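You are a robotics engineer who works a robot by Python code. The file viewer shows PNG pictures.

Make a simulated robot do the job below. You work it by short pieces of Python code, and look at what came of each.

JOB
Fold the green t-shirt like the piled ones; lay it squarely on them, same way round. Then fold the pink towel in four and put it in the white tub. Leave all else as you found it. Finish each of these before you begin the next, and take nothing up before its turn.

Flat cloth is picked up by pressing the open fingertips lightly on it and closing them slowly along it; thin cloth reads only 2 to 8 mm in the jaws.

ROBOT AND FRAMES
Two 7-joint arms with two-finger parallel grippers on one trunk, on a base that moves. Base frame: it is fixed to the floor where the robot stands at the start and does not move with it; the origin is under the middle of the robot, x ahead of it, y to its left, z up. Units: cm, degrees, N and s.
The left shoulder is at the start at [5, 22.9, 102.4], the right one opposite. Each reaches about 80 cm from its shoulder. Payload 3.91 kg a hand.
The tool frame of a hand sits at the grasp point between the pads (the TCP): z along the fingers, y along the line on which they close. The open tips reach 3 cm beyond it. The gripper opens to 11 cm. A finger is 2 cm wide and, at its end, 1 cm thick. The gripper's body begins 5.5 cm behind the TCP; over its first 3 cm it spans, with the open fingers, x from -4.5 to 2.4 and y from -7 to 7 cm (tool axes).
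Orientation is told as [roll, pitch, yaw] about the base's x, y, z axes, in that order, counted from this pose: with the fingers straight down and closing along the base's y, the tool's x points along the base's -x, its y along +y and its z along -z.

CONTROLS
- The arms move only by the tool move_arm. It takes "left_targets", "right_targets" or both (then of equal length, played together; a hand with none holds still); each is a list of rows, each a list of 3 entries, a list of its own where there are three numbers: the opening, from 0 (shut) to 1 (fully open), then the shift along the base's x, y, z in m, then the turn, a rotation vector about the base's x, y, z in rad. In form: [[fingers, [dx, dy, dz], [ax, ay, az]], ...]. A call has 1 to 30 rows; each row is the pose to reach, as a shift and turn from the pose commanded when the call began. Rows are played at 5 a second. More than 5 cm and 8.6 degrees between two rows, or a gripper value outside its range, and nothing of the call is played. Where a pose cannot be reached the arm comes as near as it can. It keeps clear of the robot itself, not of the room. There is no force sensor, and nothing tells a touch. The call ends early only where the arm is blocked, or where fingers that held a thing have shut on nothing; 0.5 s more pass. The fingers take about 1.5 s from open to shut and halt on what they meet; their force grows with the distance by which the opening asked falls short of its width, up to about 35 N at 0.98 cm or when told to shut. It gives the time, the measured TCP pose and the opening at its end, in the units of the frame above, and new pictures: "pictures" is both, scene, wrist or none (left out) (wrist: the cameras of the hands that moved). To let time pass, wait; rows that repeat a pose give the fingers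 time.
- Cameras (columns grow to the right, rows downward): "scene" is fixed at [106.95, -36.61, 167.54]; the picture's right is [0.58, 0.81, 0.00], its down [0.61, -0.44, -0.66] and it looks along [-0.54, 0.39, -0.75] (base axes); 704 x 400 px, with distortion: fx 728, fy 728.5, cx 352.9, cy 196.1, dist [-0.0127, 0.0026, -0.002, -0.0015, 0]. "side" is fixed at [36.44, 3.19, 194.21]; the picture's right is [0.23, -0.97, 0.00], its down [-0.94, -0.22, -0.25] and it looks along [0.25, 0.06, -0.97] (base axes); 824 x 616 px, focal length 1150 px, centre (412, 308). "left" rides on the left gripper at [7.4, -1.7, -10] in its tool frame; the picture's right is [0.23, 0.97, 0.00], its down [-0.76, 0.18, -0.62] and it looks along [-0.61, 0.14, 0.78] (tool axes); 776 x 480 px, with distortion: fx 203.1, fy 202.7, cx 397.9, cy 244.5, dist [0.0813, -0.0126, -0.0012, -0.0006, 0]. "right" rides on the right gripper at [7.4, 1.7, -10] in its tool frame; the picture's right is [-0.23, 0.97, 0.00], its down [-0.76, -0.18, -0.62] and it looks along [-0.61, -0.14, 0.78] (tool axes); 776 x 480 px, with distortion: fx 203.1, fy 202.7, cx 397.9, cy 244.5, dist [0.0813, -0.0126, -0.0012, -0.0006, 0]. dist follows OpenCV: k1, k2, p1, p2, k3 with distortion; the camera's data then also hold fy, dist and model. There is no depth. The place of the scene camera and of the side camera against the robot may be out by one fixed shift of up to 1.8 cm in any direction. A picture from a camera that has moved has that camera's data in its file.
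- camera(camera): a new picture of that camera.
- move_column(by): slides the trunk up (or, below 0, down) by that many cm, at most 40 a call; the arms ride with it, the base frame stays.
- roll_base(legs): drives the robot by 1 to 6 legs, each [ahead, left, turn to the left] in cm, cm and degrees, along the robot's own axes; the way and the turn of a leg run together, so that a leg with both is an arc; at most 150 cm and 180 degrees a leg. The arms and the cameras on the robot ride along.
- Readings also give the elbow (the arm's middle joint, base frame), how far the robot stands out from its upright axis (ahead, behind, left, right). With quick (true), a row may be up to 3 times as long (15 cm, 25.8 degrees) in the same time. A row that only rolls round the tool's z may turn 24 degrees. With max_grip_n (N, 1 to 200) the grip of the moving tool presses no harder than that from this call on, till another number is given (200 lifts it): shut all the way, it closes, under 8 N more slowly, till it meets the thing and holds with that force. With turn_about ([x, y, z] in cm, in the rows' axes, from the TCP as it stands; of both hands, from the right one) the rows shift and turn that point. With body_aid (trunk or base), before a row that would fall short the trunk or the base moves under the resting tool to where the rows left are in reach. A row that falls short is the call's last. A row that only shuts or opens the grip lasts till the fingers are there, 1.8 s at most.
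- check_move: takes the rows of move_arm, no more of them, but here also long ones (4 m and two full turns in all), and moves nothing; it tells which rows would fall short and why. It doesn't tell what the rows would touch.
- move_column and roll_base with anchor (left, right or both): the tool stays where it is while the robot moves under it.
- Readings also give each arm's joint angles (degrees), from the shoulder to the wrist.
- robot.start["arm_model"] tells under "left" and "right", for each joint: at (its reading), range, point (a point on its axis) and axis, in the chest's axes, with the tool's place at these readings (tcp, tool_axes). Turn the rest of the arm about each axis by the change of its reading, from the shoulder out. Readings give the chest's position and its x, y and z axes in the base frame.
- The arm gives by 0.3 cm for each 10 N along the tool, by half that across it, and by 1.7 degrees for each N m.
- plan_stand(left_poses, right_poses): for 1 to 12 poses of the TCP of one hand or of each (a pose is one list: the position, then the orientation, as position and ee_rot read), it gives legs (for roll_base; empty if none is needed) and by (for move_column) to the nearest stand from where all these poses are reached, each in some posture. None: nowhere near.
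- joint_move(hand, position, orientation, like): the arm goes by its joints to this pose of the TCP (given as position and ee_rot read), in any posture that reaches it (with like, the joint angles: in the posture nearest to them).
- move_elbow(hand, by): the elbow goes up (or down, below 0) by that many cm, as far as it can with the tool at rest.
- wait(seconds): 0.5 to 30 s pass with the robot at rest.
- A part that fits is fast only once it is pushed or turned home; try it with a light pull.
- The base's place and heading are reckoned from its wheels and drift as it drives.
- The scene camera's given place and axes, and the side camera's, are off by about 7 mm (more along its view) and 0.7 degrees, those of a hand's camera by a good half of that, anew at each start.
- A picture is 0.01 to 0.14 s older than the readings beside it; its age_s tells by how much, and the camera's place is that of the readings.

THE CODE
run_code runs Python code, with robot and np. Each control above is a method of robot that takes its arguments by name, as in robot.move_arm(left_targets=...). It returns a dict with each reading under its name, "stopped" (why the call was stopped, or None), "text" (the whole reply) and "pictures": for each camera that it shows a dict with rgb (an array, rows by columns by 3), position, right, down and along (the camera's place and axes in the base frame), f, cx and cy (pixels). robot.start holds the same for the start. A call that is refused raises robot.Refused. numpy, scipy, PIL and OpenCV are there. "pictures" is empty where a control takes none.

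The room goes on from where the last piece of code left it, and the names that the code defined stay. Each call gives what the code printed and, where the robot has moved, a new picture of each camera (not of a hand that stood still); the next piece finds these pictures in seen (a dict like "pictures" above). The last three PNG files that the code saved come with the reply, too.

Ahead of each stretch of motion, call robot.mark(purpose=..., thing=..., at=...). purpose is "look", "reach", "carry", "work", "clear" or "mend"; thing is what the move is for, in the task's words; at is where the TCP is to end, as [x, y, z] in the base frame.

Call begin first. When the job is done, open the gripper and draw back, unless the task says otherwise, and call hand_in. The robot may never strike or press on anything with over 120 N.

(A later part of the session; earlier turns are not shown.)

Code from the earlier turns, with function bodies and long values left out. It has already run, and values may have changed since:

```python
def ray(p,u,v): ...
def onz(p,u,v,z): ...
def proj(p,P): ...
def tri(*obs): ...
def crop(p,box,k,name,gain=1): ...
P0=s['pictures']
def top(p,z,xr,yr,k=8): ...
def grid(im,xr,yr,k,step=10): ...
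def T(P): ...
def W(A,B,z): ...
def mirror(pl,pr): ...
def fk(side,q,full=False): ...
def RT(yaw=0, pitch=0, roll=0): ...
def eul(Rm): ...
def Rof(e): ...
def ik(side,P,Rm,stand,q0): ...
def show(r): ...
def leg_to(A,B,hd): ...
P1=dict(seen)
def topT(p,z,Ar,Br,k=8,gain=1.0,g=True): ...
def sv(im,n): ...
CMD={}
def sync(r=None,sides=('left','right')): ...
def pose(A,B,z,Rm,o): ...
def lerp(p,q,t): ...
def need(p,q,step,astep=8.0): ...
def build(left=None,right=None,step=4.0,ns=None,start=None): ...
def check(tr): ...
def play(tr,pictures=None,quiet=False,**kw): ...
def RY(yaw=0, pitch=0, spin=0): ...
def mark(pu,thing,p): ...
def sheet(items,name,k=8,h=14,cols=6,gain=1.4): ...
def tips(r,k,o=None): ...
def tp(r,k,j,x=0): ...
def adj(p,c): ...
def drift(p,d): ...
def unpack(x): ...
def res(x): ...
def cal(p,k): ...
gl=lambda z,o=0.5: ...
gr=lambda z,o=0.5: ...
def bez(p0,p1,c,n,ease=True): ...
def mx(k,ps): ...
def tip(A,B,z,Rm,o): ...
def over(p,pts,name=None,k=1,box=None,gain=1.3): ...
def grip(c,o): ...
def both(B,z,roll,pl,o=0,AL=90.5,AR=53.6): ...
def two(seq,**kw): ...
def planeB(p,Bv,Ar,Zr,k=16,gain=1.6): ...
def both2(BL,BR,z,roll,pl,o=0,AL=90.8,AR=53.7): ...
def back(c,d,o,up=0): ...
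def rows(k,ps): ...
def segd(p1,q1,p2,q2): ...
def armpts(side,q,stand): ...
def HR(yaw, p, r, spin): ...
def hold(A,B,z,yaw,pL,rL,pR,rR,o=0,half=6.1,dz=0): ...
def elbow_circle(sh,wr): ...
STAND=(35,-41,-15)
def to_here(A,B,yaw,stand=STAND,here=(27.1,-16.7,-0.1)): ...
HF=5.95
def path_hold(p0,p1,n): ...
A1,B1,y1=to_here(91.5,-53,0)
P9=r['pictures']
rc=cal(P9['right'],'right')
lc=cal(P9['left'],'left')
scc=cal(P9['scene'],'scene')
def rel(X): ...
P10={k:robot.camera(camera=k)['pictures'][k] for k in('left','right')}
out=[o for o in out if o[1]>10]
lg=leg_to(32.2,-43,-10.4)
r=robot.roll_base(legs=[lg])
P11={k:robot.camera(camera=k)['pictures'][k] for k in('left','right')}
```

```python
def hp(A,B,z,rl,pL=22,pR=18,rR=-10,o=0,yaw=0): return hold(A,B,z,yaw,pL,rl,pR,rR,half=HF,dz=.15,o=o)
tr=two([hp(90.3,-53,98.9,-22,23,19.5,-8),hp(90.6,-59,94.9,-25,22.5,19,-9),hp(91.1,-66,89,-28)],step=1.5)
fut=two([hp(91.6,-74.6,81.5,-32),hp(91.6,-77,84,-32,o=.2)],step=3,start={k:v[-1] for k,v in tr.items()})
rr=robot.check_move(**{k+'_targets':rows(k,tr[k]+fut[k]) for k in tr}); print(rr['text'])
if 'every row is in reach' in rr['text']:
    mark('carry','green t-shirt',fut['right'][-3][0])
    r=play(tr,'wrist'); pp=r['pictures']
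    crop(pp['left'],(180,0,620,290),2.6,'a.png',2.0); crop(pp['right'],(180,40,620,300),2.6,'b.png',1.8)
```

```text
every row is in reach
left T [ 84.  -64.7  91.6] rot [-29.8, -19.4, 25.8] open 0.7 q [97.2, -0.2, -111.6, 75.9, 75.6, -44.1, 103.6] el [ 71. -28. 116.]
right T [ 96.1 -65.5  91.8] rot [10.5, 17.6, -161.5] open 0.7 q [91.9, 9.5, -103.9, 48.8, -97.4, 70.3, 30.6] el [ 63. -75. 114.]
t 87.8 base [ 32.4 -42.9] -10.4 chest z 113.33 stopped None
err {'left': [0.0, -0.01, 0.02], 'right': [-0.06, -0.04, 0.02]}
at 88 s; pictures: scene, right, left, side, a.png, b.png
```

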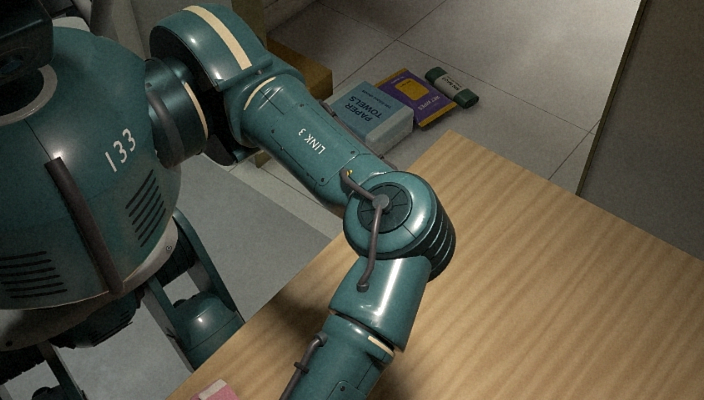

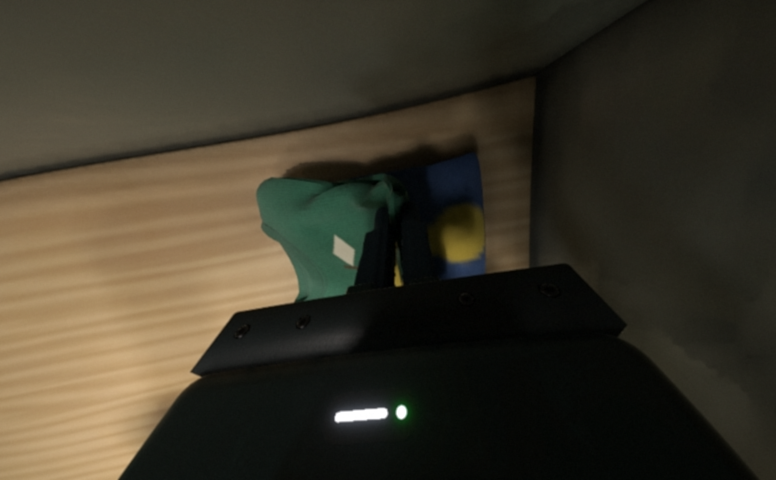

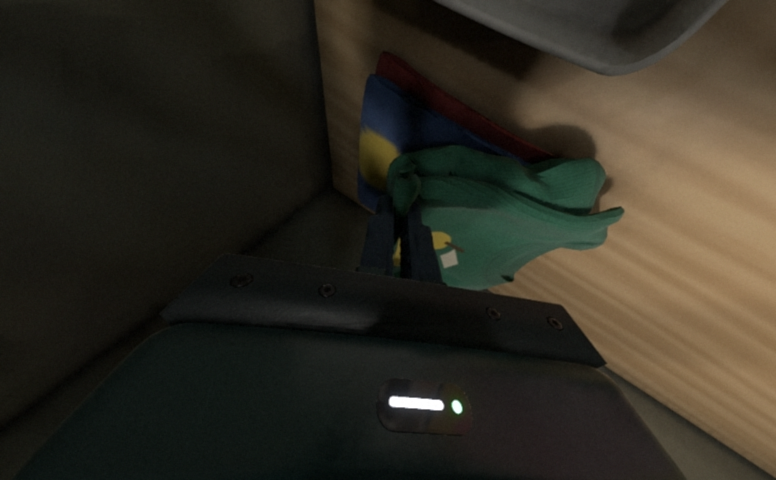

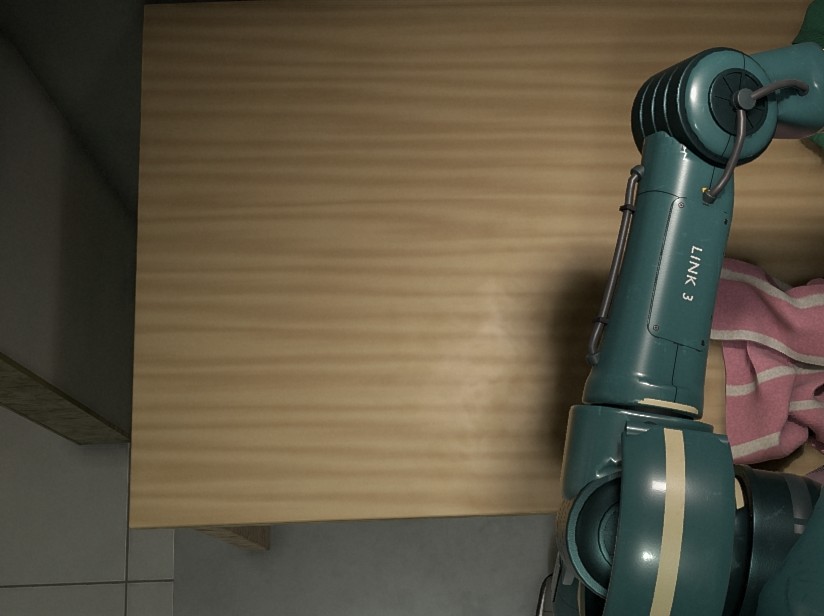

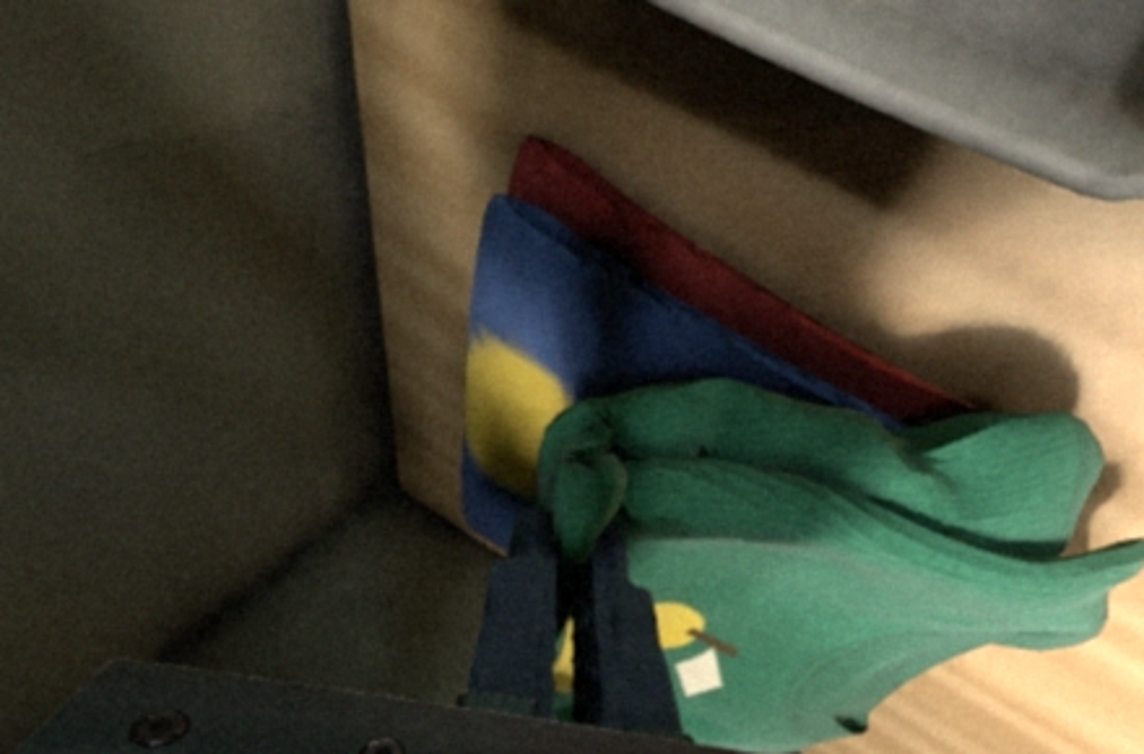

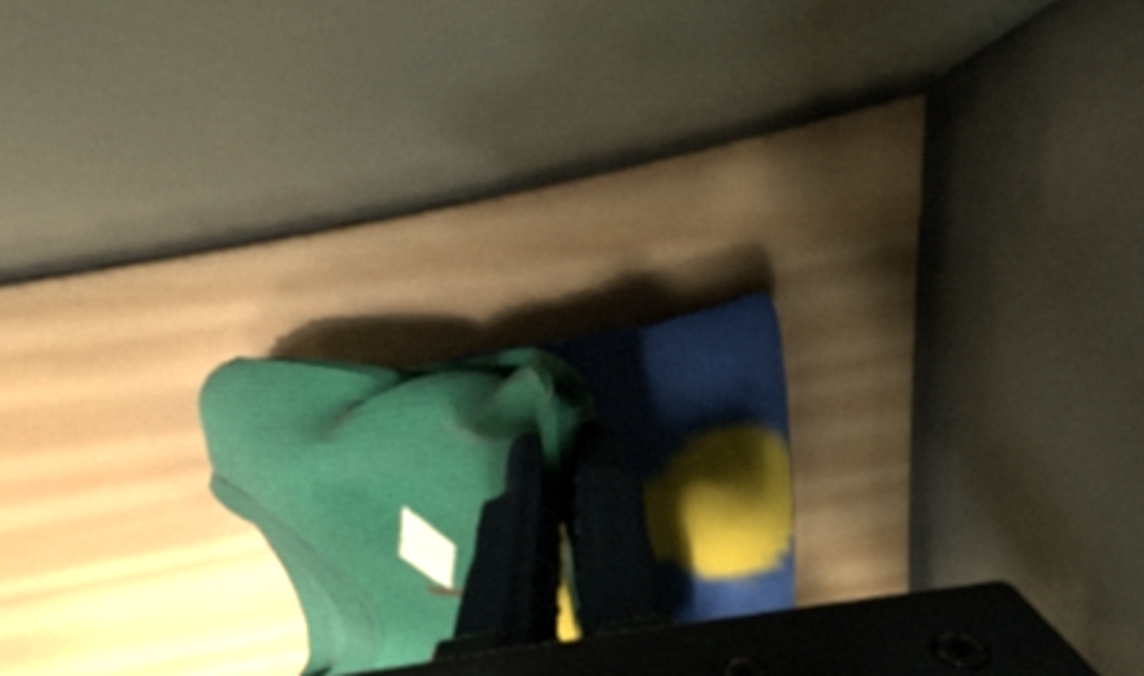

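```python
P12=pp; rc=cal(pp['right'],'right'); lc=cal(pp['left'],'left'); rc11=cal(P11['right'],'right'); lc11=cal(P11['left'],'left'); rc10=cal(P10['right'],'right')
def tr2(n,*o): X,e=tri(*o); print(n,T(X).round(1),e)
tr2('blue far corner',(rc,476,153),(lc,360,204))
tr2('blue near corner',(lc,371,76),(rc11,531,243))
tr2('pear far',(rc,461,204),(lc,376,190))
tr2('pear near',(lc,378,134),(rc11,520,225))
tr2('leaf',(rc,344,251),(lc,449,259))
tr2('stem tip',(rc,346,266),(lc,463,251))
tr2('far neck tip',(rc,261,227),(lc,513,280))
tr2('corner',(rc,535,77),(lc,333,186))
sv(np.hstack([topT(c_,81,(72,110),(-90,-45),17,1.7) for c_ in(rc,lc)]),'a.png')
```

```text
blue far corner [100.2 -75.6  80.6] [0.56, 0.56]
blue near corner [ 83.3 -75.8  80. ] [0.5, 0.5]
pear far [ 95.2 -73.4  80.5] [0.74, 0.74]
pear near [ 87.3 -73.6  80.4] [0.13, 0.13]
leaf [ 93.7 -59.9  84.1] [0.39, 0.39]
stem tip [ 91.8 -59.3  83.5] [0.45, 0.45]
far neck tip [ 97.  -50.3  78.8] [0.35, 0.35]
corner [106.3 -84.8  76.4] [0.33, 0.33]
at 88 s; pictures: a.png
```

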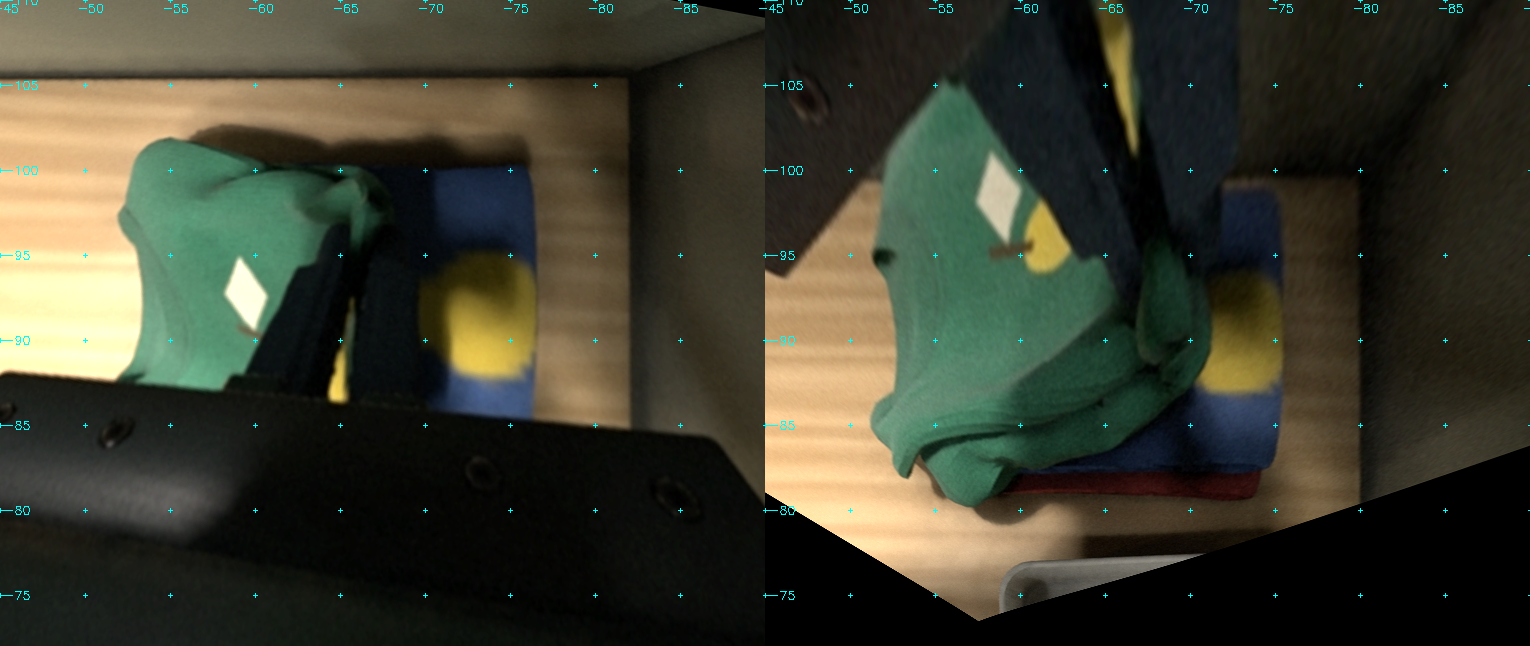

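```python
tr=two([hp(91.6,-70.5,85.4,-30,22,17.5,-11),hp(91.7,-74.2,82.6,-31,22,17,-11)],step=1.2)
rr=robot.check_move(**{k+'_targets':rows(k,tr[k]) for k in tr}); print(rr['text'])
if 'every row is in reach' in rr['text']:
    r=play(tr,'wrist'); pp=r['pictures']; rc=cal(pp['right'],'right'); lc=cal(pp['left'],'left')
    crop(pp['left'],(240,40,680,330),2.6,'a.png',2.2); crop(pp['right'],(130,80,570,320),2.6,'b.png',2.0)
    sv(np.hstack([topT(c_,81.3,(72,110),(-90,-45),17,1.9) for c_ in(rc,lc)]),'c.png')
```

```text
every row is in reach
left T [ 84.7 -72.7  85.2] rot [-32.8, -18.8, 26.7] open 0.7 q [83.7, -17.0, -111.2, 47.2, 77.1, -38.7, 93.4] el [ 68. -37. 109.]
right T [ 96.7 -73.6  85.5] rot [11.5, 16.7, -161.5] open 0.7 q [84.8, 12.6, -104.3, 38.9, -97.6, 63.4, 19.5] el [ 62. -76. 110.]
t 90.4 base [ 32.4 -42.9] -10.4 chest z 113.32 stopped None
err {'left': [0.08, 0.06, 0.04], 'right': [-0.08, 0.01, 0.06]}
at 90 s; pictures: scene, right, left, side, a.png, b.png, c.png
```

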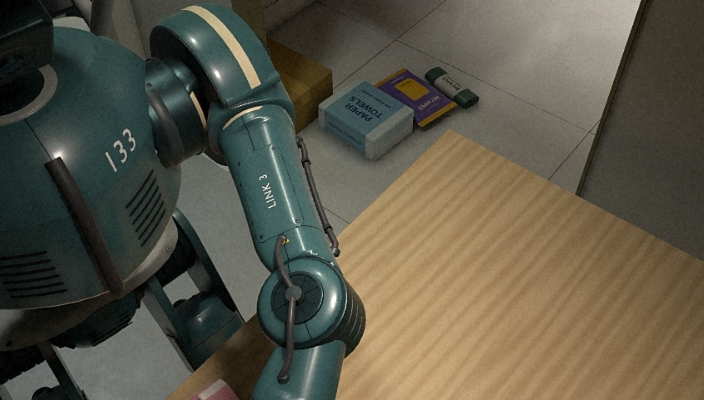

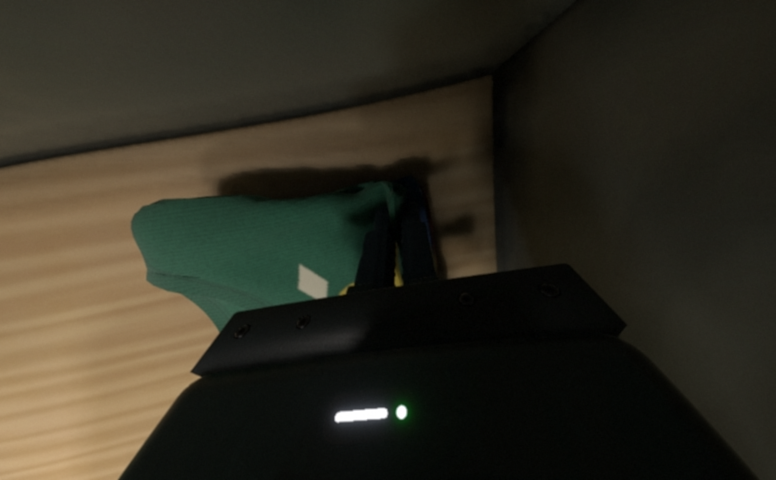

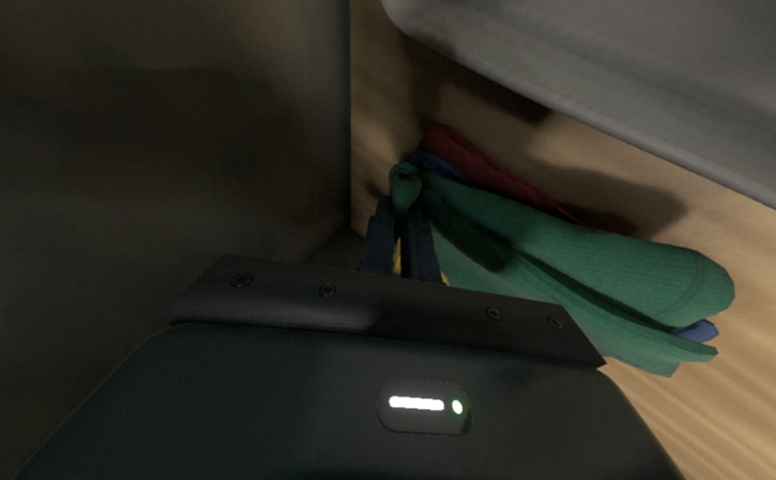

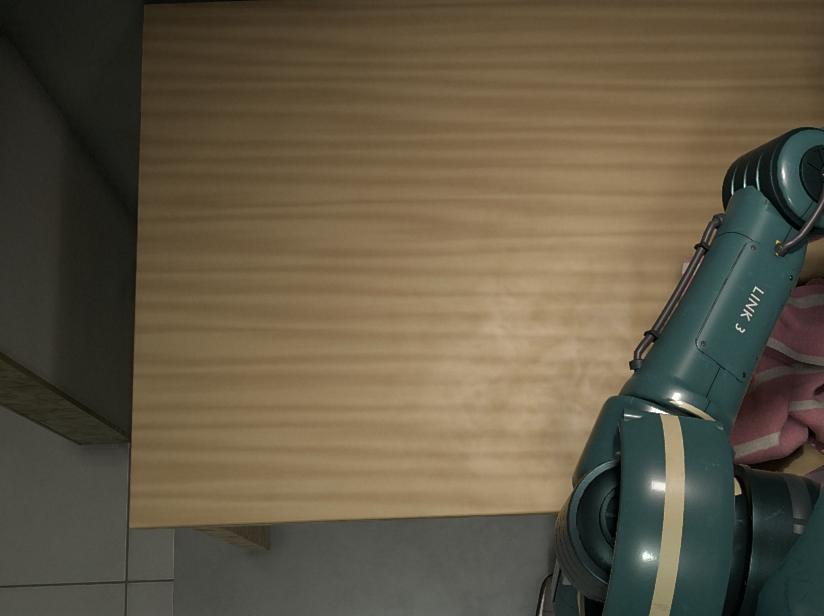

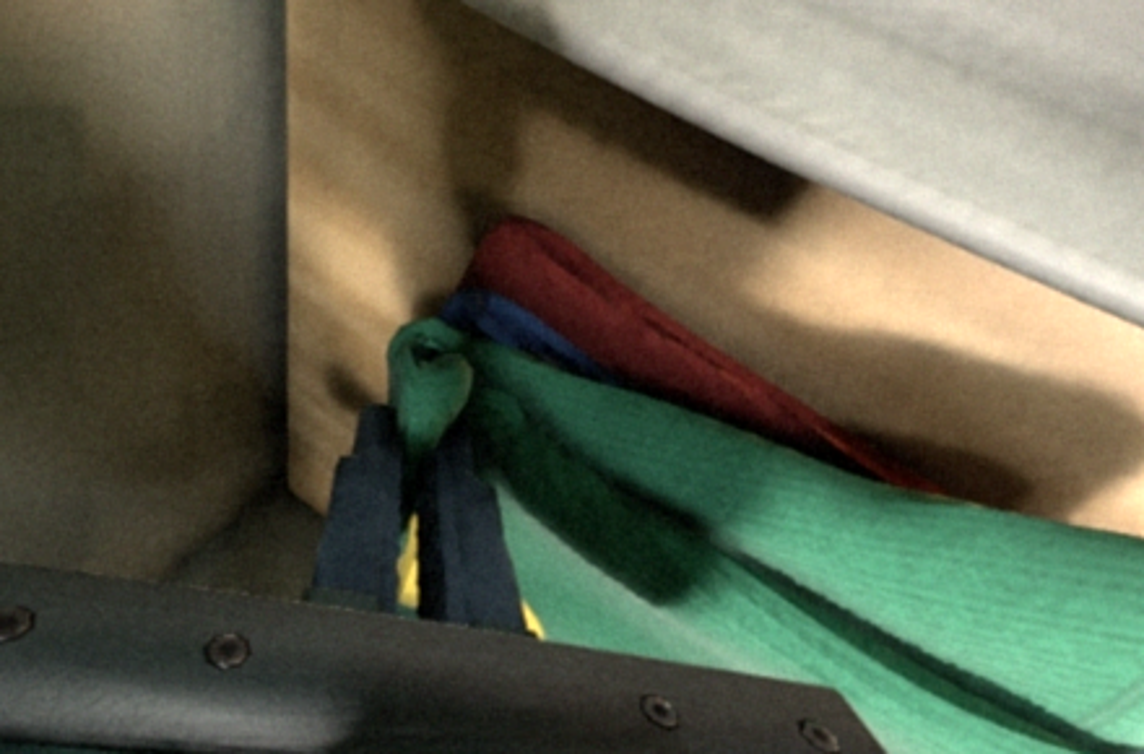

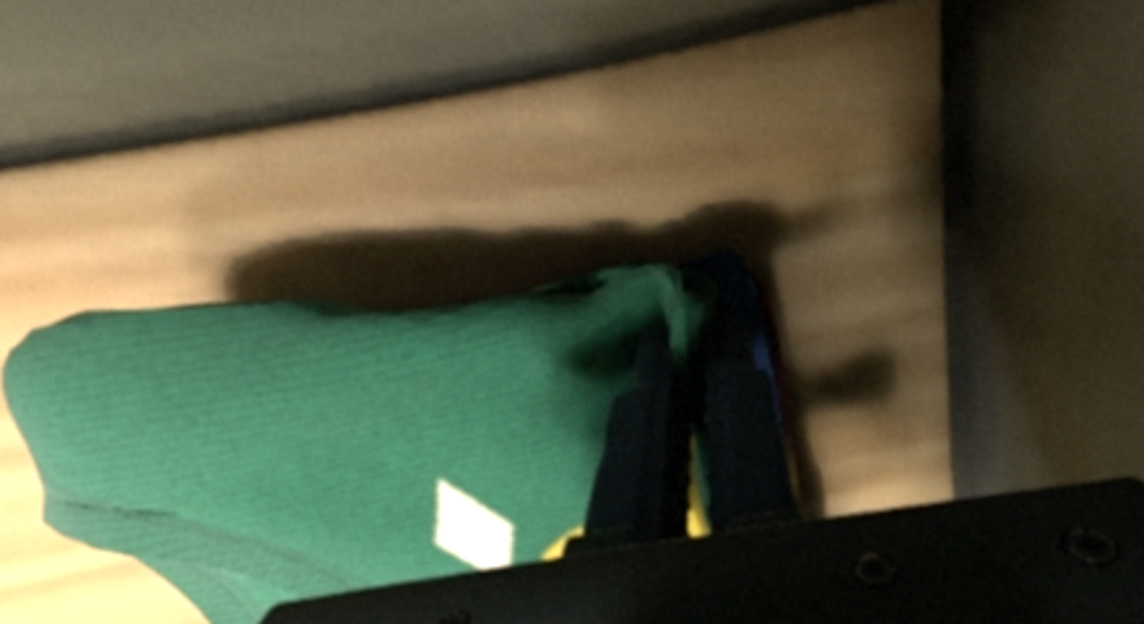

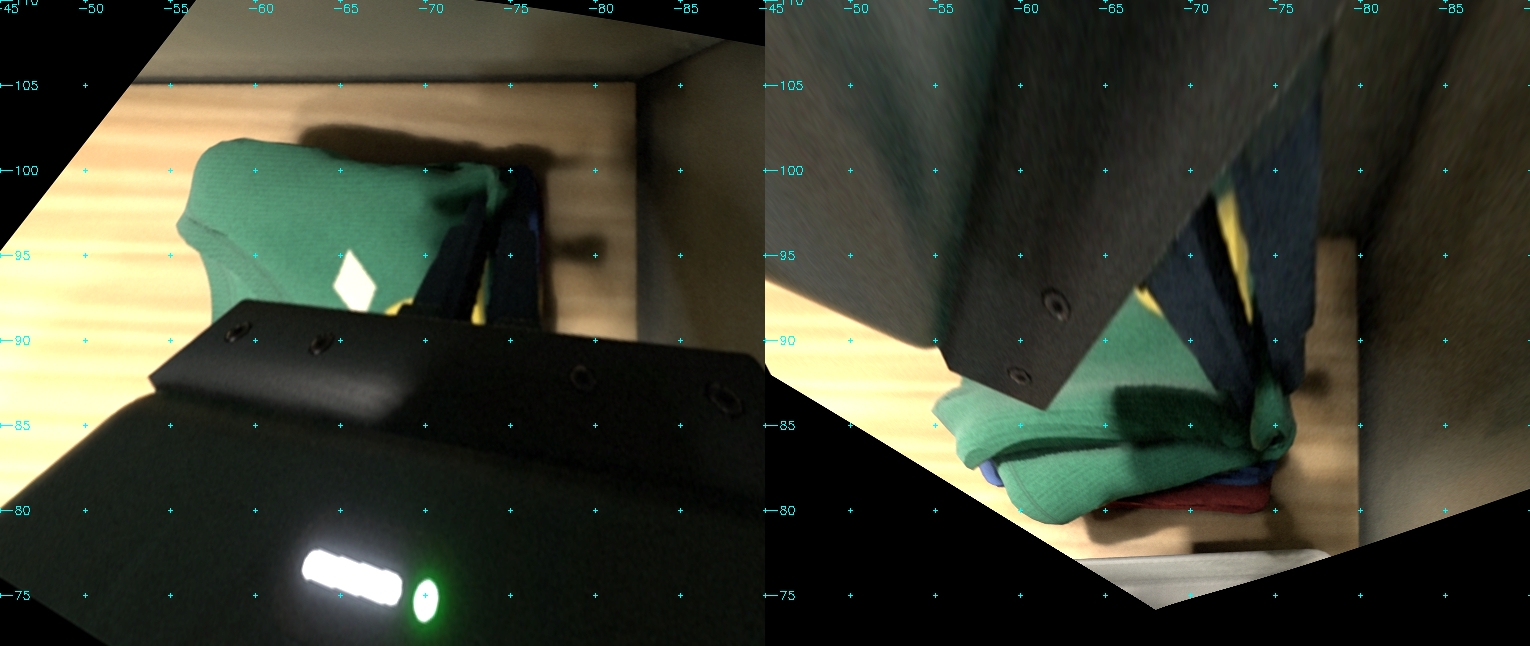

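```python
seq=[hp(91.7,-74.2,82.6,-31,22,17,-11,o=.22),hp(91.7,-75.7,83.2,-32,22,17,-11,o=.22),hp(91.7,-77.2,84.0,-35,22,17,-12,o=.22),hp(91.7,-77.2,87.5,-35,22,17,-12,o=.3)]
seq.append((tip(81,-60,98,RT(0,15,-22),.5),tip(96,-67,100,RT(180,17,-8),.5)))
tr=two(seq,step=[1,1,1,2,3])
rr=robot.check_move(**{k+'_targets':rows(k,tr[k]) for k in tr}); print(rr['text'])
if 'every row is in reach' in rr['text']:
    mark('clear','green t-shirt',tr['right'][-1][0])
    r=play(tr,'wrist'); pp=r['pictures']; P13=pp; rc=cal(pp['right'],'right'); lc=cal(pp['left'],'left')
    sv(np.hstack([topT(c_,81.5,(72,110),(-90,-45),17,1.7) for c_ in(rc,lc)]),'c.png')
```

```text
every row is in reach
left T [ 80.2 -58.9 100.7] rot [-22.9, -14.0, 20.6] open 5.53 q [107.5, 10.6, -103.6, 89.7, 91.6, -58.0, 94.4] el [ 71. -23. 122.]
right T [ 95.1 -66.6 102.8] rot [8.4, 16.9, -162.8] open 5.49 q [101.5, 12.6, -98.7, 50.9, -92.4, 80.9, 27.3] el [ 62. -76. 119.]
t 94.0 base [ 32.4 -42.9] -10.4 chest z 113.33 stopped None
err {'left': [-0.03, 0.03, 0.02], 'right': [-0.02, 0.02, -0.02]}
at 94 s; pictures: scene, right, left, side, c.png
```

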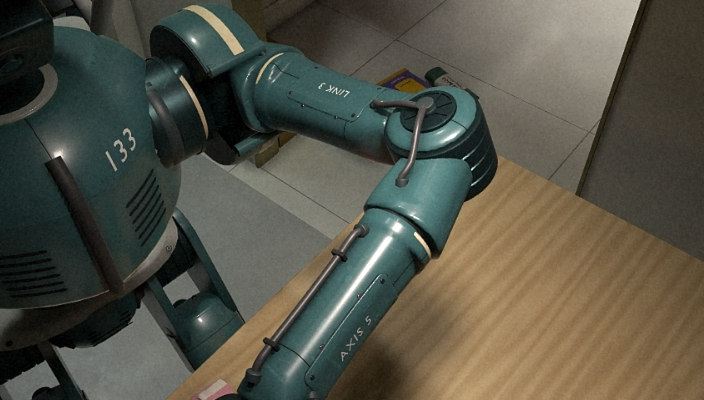

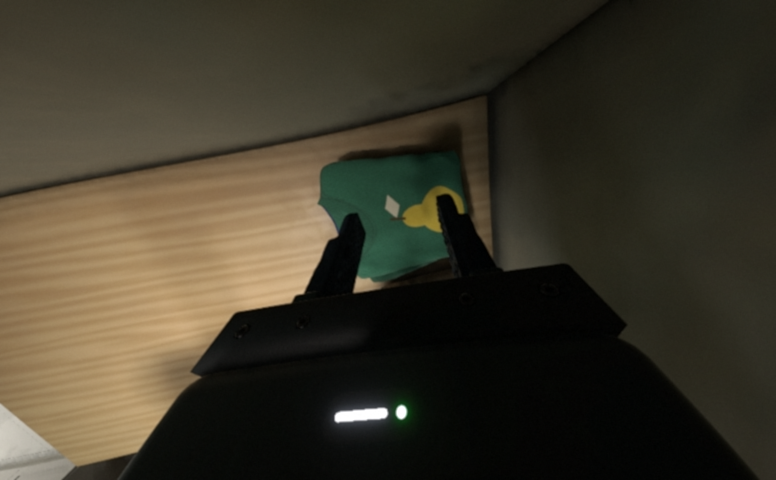

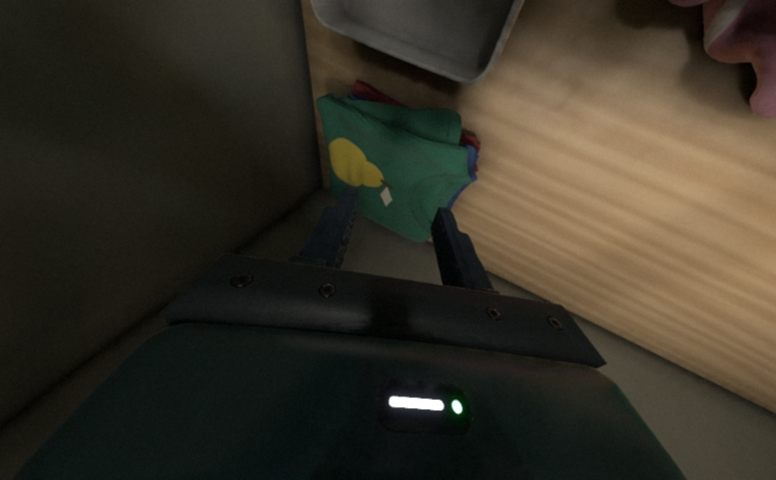

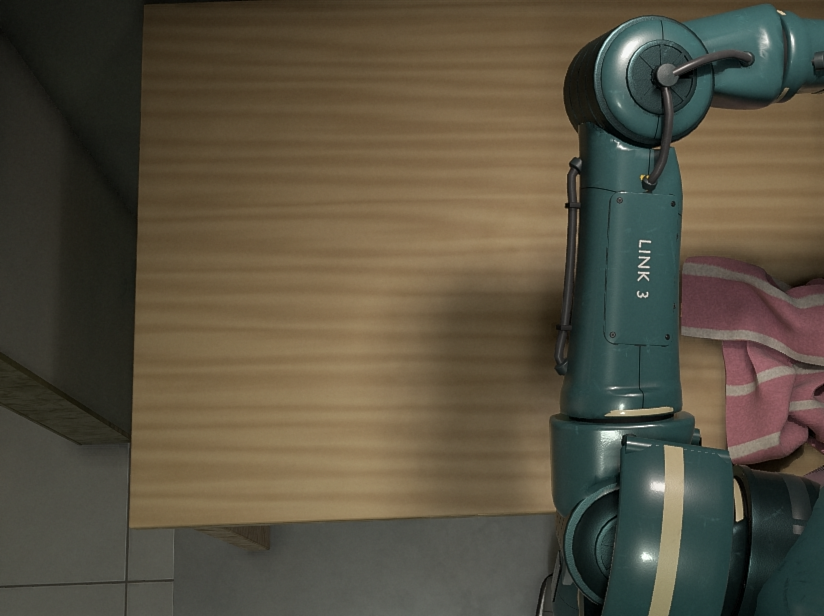

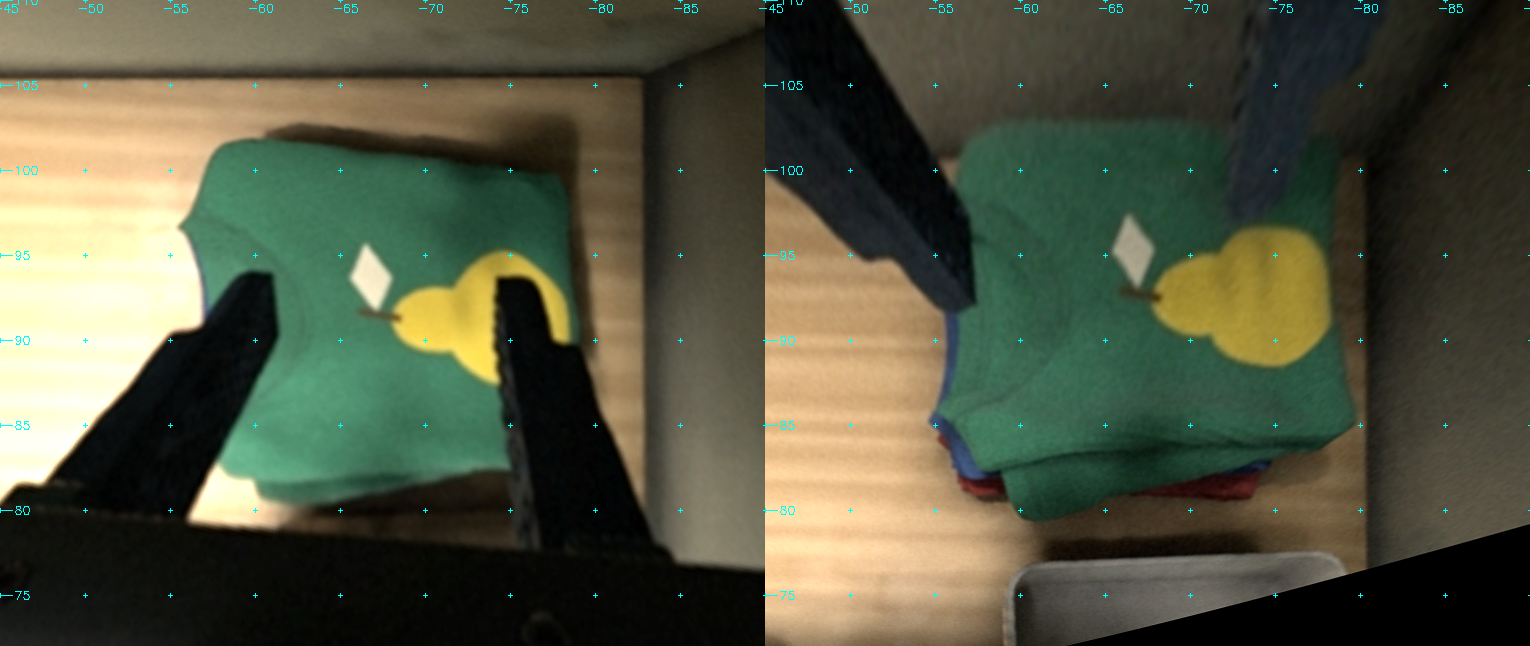

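```python
ps=bez(CMD['left'],tip(78.9,-62.8,85.5,RT(0,0,-3),.27),(78.5,-61.5,95),8)
p2=build(left=[tip(78.9,-62.8,79.2,RT(0,0,-3),.27),tip(81.2,-62.8,79.8,RT(0,3,-3),.27),tip(82.6,-62.8,80.8,RT(0,5,-3),.27)],step=[1.6,.7,.7],start=dict(left=ps[-1]))['left']
tr=dict(left=ps+p2); print(mx('left',tr['left']))
rr=robot.check_move(left_targets=rows('left',tr['left'])); print(rr['text'])
if 'every row is in reach' in rr['text']:
    mark('work','green t-shirt',tr['left'][-1][0])
    r=play(tr,'both'); pp=r['pictures']; 
    rc=cal(pp['right'] if 'right' in pp else robot.camera(camera='right')['pictures']['right'],'right')
    sv(topT(rc,81.5,(72,110),(-90,-45),20,1.7),'c.png')
```

```text
(np.float64(1.98), np.float64(3.7))
every row is in reach
left T [ 82.4 -62.6  83.8] rot [-3.0, -4.8, 15.3] open 2.9 q [87.4, -14.1, -112.2, 46.7, 99.6, -68.2, 70.9] el [ 69. -35. 111.]
right T [ 95.1 -66.6 102.8] rot [8.4, 16.9, -162.7] open 5.49 q [101.5, 12.6, -98.7, 50.9, -92.4, 80.9, 27.2] el [ 62. -76. 119.]
t 98.3 base [ 32.4 -42.9] -10.4 chest z 113.33 stopped None
err {'left': [0.02, 0.01, 0.03]}
at 98 s; pictures: scene, left, side, c.png
```

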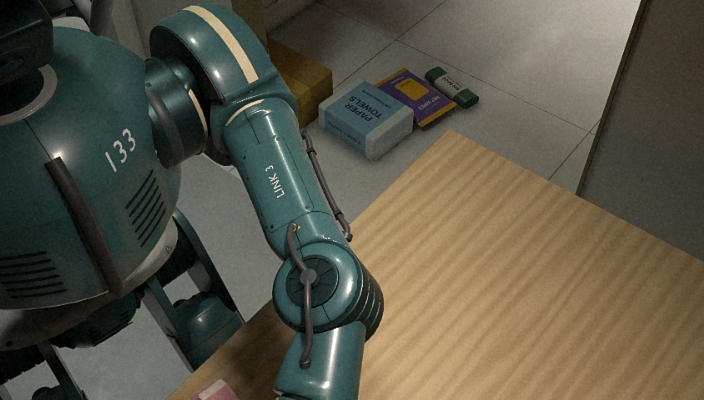

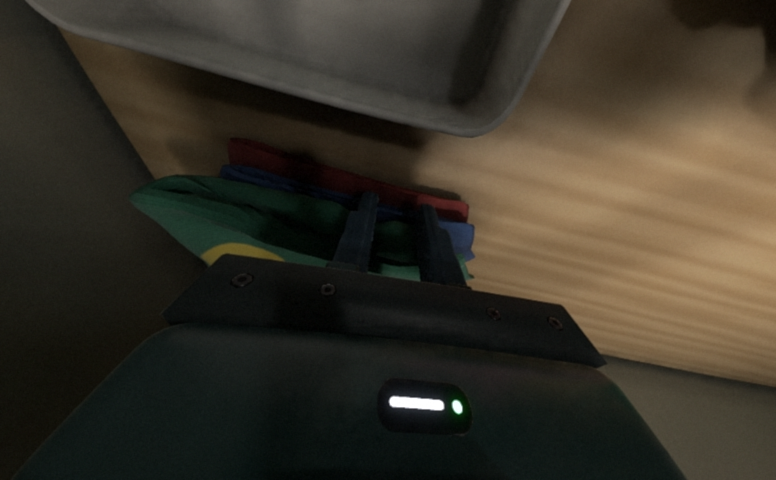

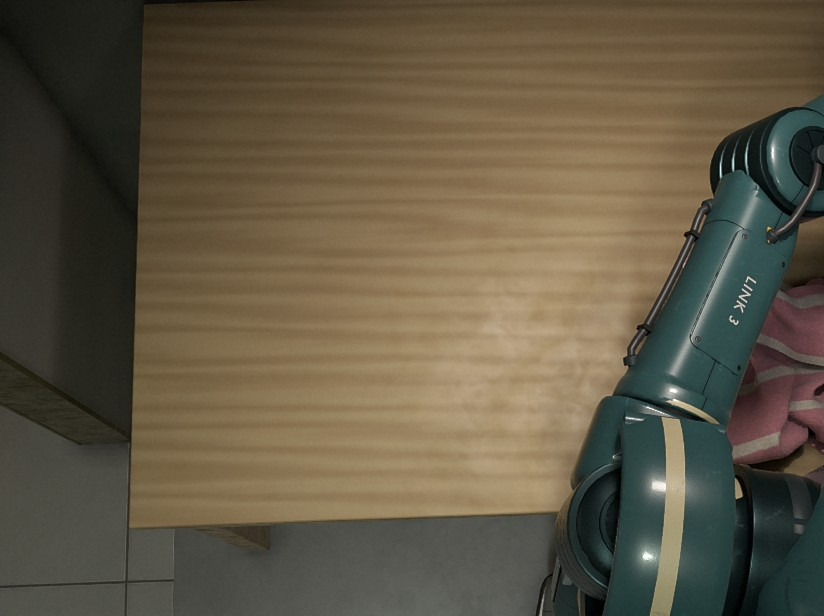

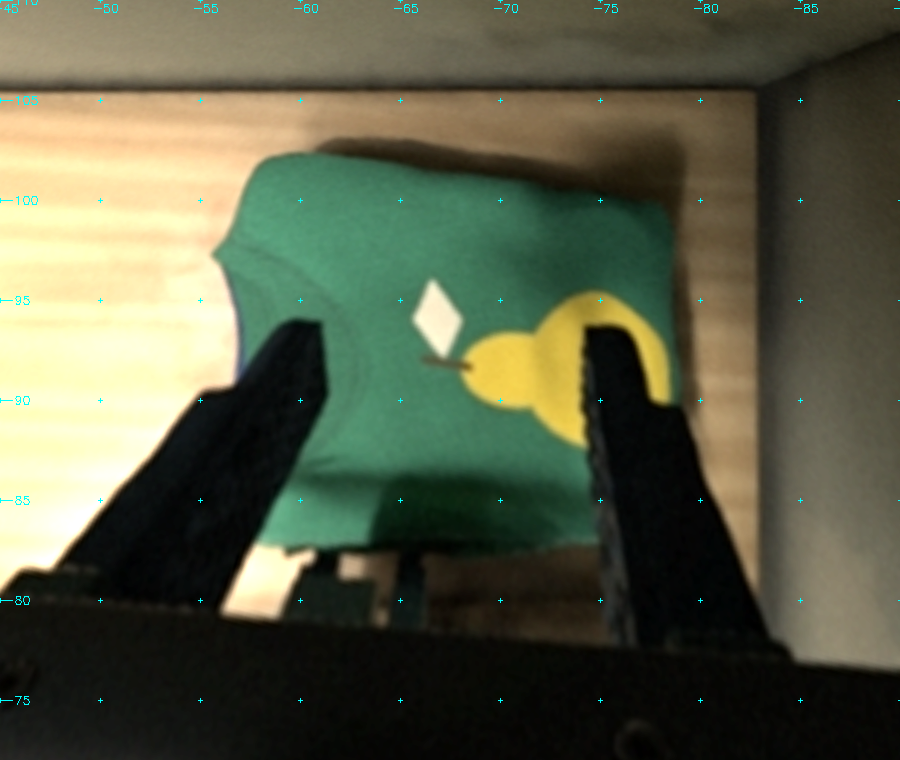

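```python
tr=build(left=[tip(81.0,-62.8,81.6,RT(0,4,-3),.27),tip(80,-62,87,RT(0,5,-6),.35),tip(76,-54,97,RT(-10,8,-12),.5)],step=[.9,2.5,3.5])
mark('clear','green t-shirt',tr['left'][-1][0])
r=play(tr,'wrist'); P14=dict(left=r['pictures']['left'],right=robot.camera(camera='right')['pictures']['right'])
sv(np.hstack([topT(cal(P14[k],k),81.7,(72,110),(-90,-45),17,1.7) for k in('right','left')]),'a.png')
sv(np.hstack([topT(cal(P1['right'],'right'),77.5,(44,80),(-64,-30),22,1.2),topT(cal(P0['side'],'side'),77.5,(44,80),(-54,-30),22,1.7)]),'b.png')
```

```text
left T [ 75.5 -53.4  99.9] rot [-10.7, -9.9, 6.8] open 5.53 q [110.0, 15.3, -103.9, 98.9, 99.3, -67.3, 83.2] el [ 71. -20. 123.]
right T [ 95.1 -66.6 102.8] rot [8.4, 16.9, -162.7] open 5.49 q [101.4, 12.6, -98.7, 50.9, -92.4, 80.8, 27.3] el [ 62. -76. 119.]
t 100.7 base [ 32.4 -42.9] -10.4 chest z 113.39 stopped None
err {'left': [-0.06, 0.01, 0.02]}
at 101 s; pictures: scene, left, side, a.png, b.png
```

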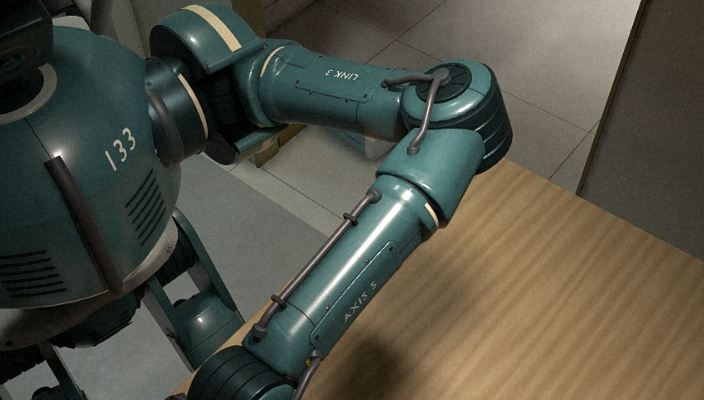

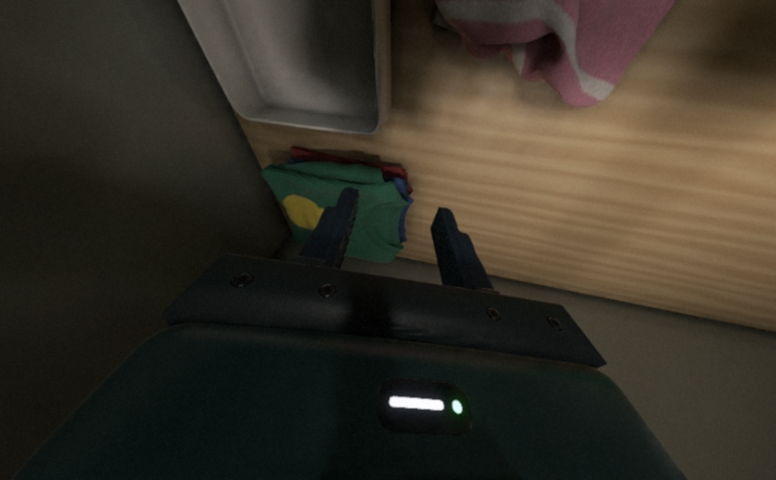

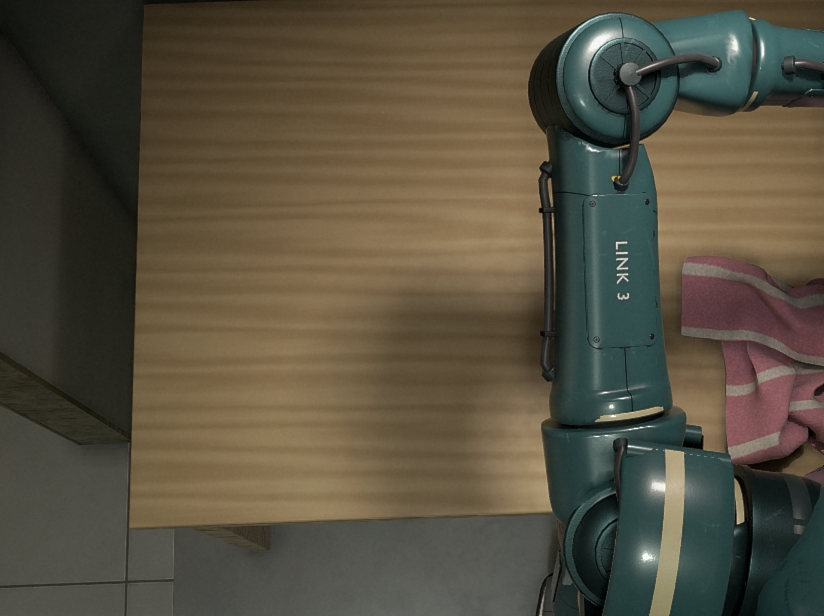

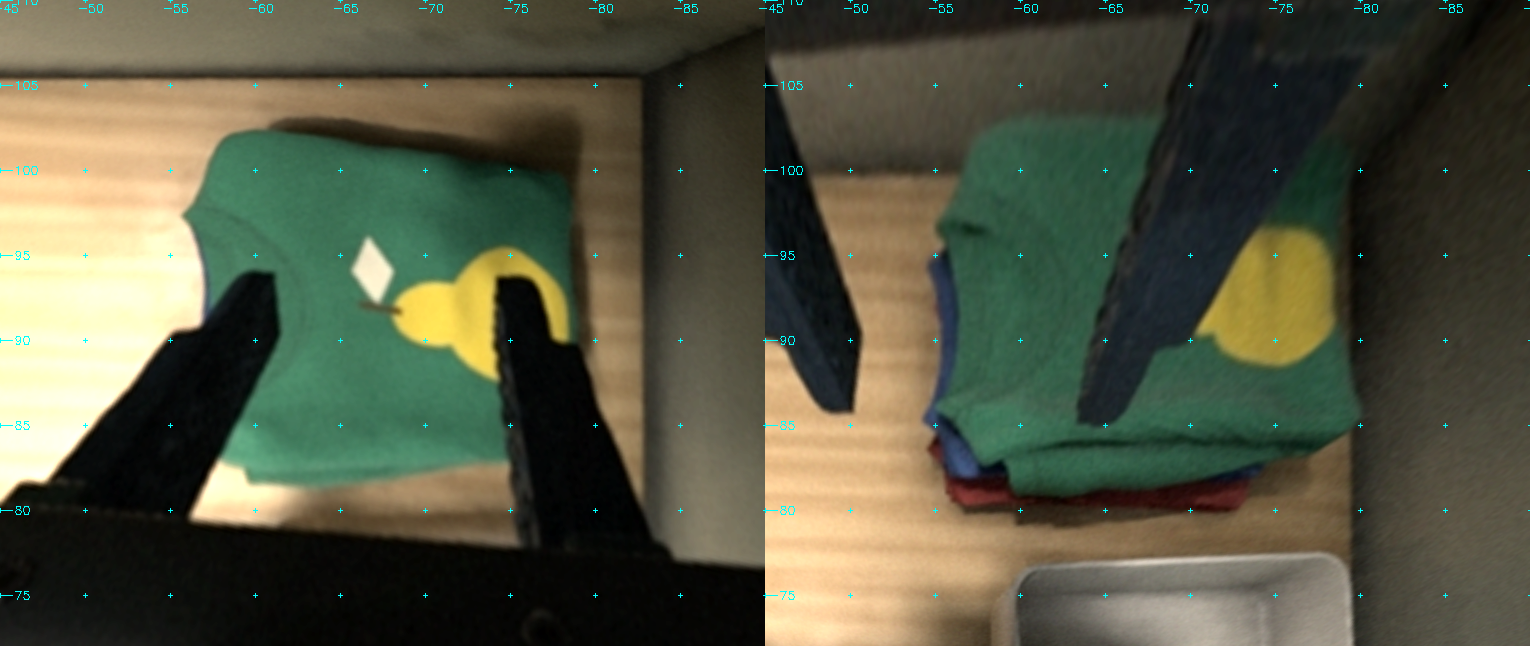

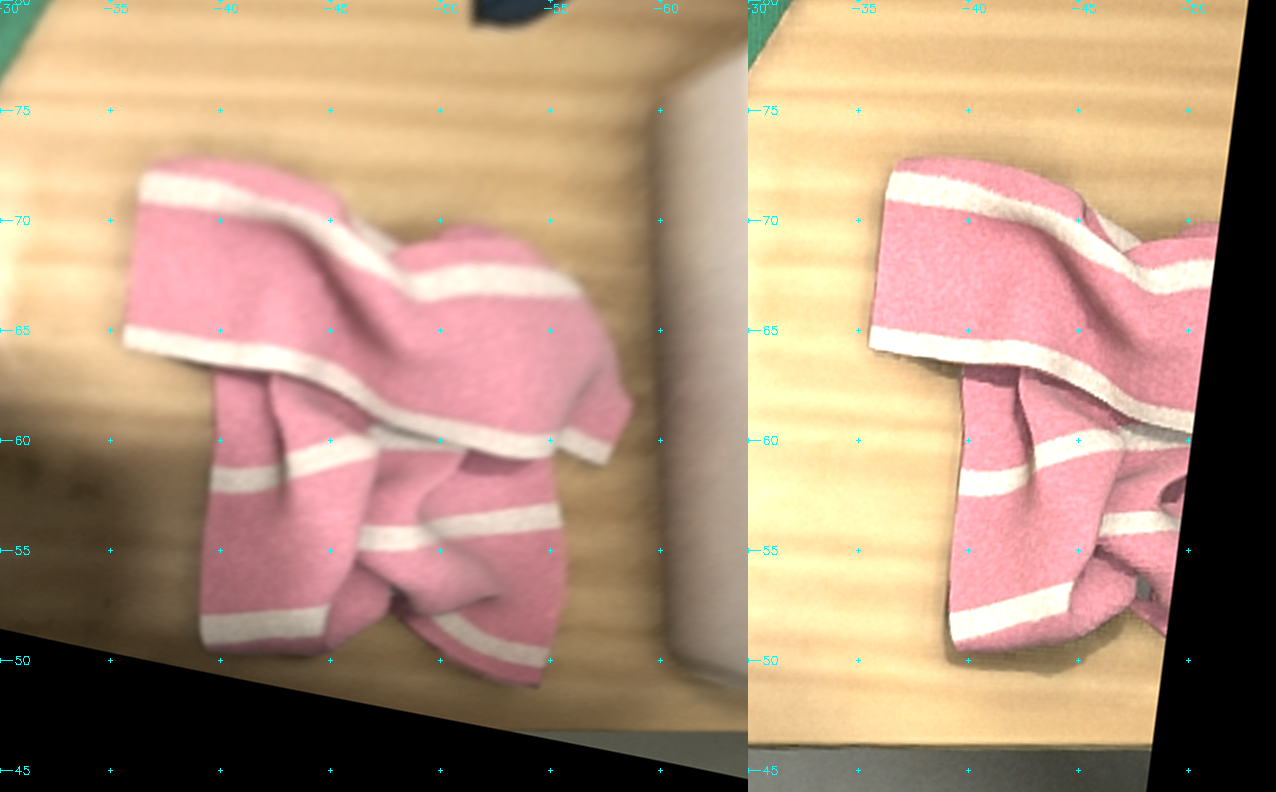

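```python
Rp=RT(180,36,-3)
ps=bez(CMD['right'],tip(103.6,-61.5,86,Rp,.27),(99.5,-63,96),7)
p2=build(right=[tip(103.6,-61.5,80.2,Rp,.27),tip(101.9,-61.5,80.3,Rp,.27)],step=[1.3,.6],start=dict(right=ps[-1]))['right']
tr=dict(right=ps+p2); print(mx('right',tr['right']))
print('camera A max',max(round(float((p[0]+T(p[1]@np.array([7.4,1.7,-10])))[0]),1) for p in tr['right']))
rr=robot.check_move(right_targets=rows('right',tr['right'])); print(rr['text'])
if 'every row is in reach' in rr['text']:
    mark('work','green t-shirt',tr['right'][-1][0])
    r=play(tr,'wrist'); crop(r['pictures']['right'],(200,100,640,320),2.6,'a.png',2)
```

```text
(np.float64(2.98), np.float64(3.5))
camera A max 101.9
every row is in reach
left T [ 75.6 -53.4  99.9] rot [-10.6, -9.8, 6.8] open 5.53 q [109.9, 15.2, -103.9, 98.7, 99.4, -67.4, 83.0] el [ 71. -20. 123.]
right T [100.1 -61.4  82.7] rot [3.9, 36.0, -162.8] open 2.97 q [80.1, 5.6, -105.9, 44.2, -112.8, 43.4, 43.7] el [ 63. -73. 108.]
t 103.9 base [ 32.4 -42.9] -10.4 chest z 113.39 stopped None
err {'right': [-0.01, -0.02, 0.02]}
at 104 s; pictures: scene, right, side, a.png
```

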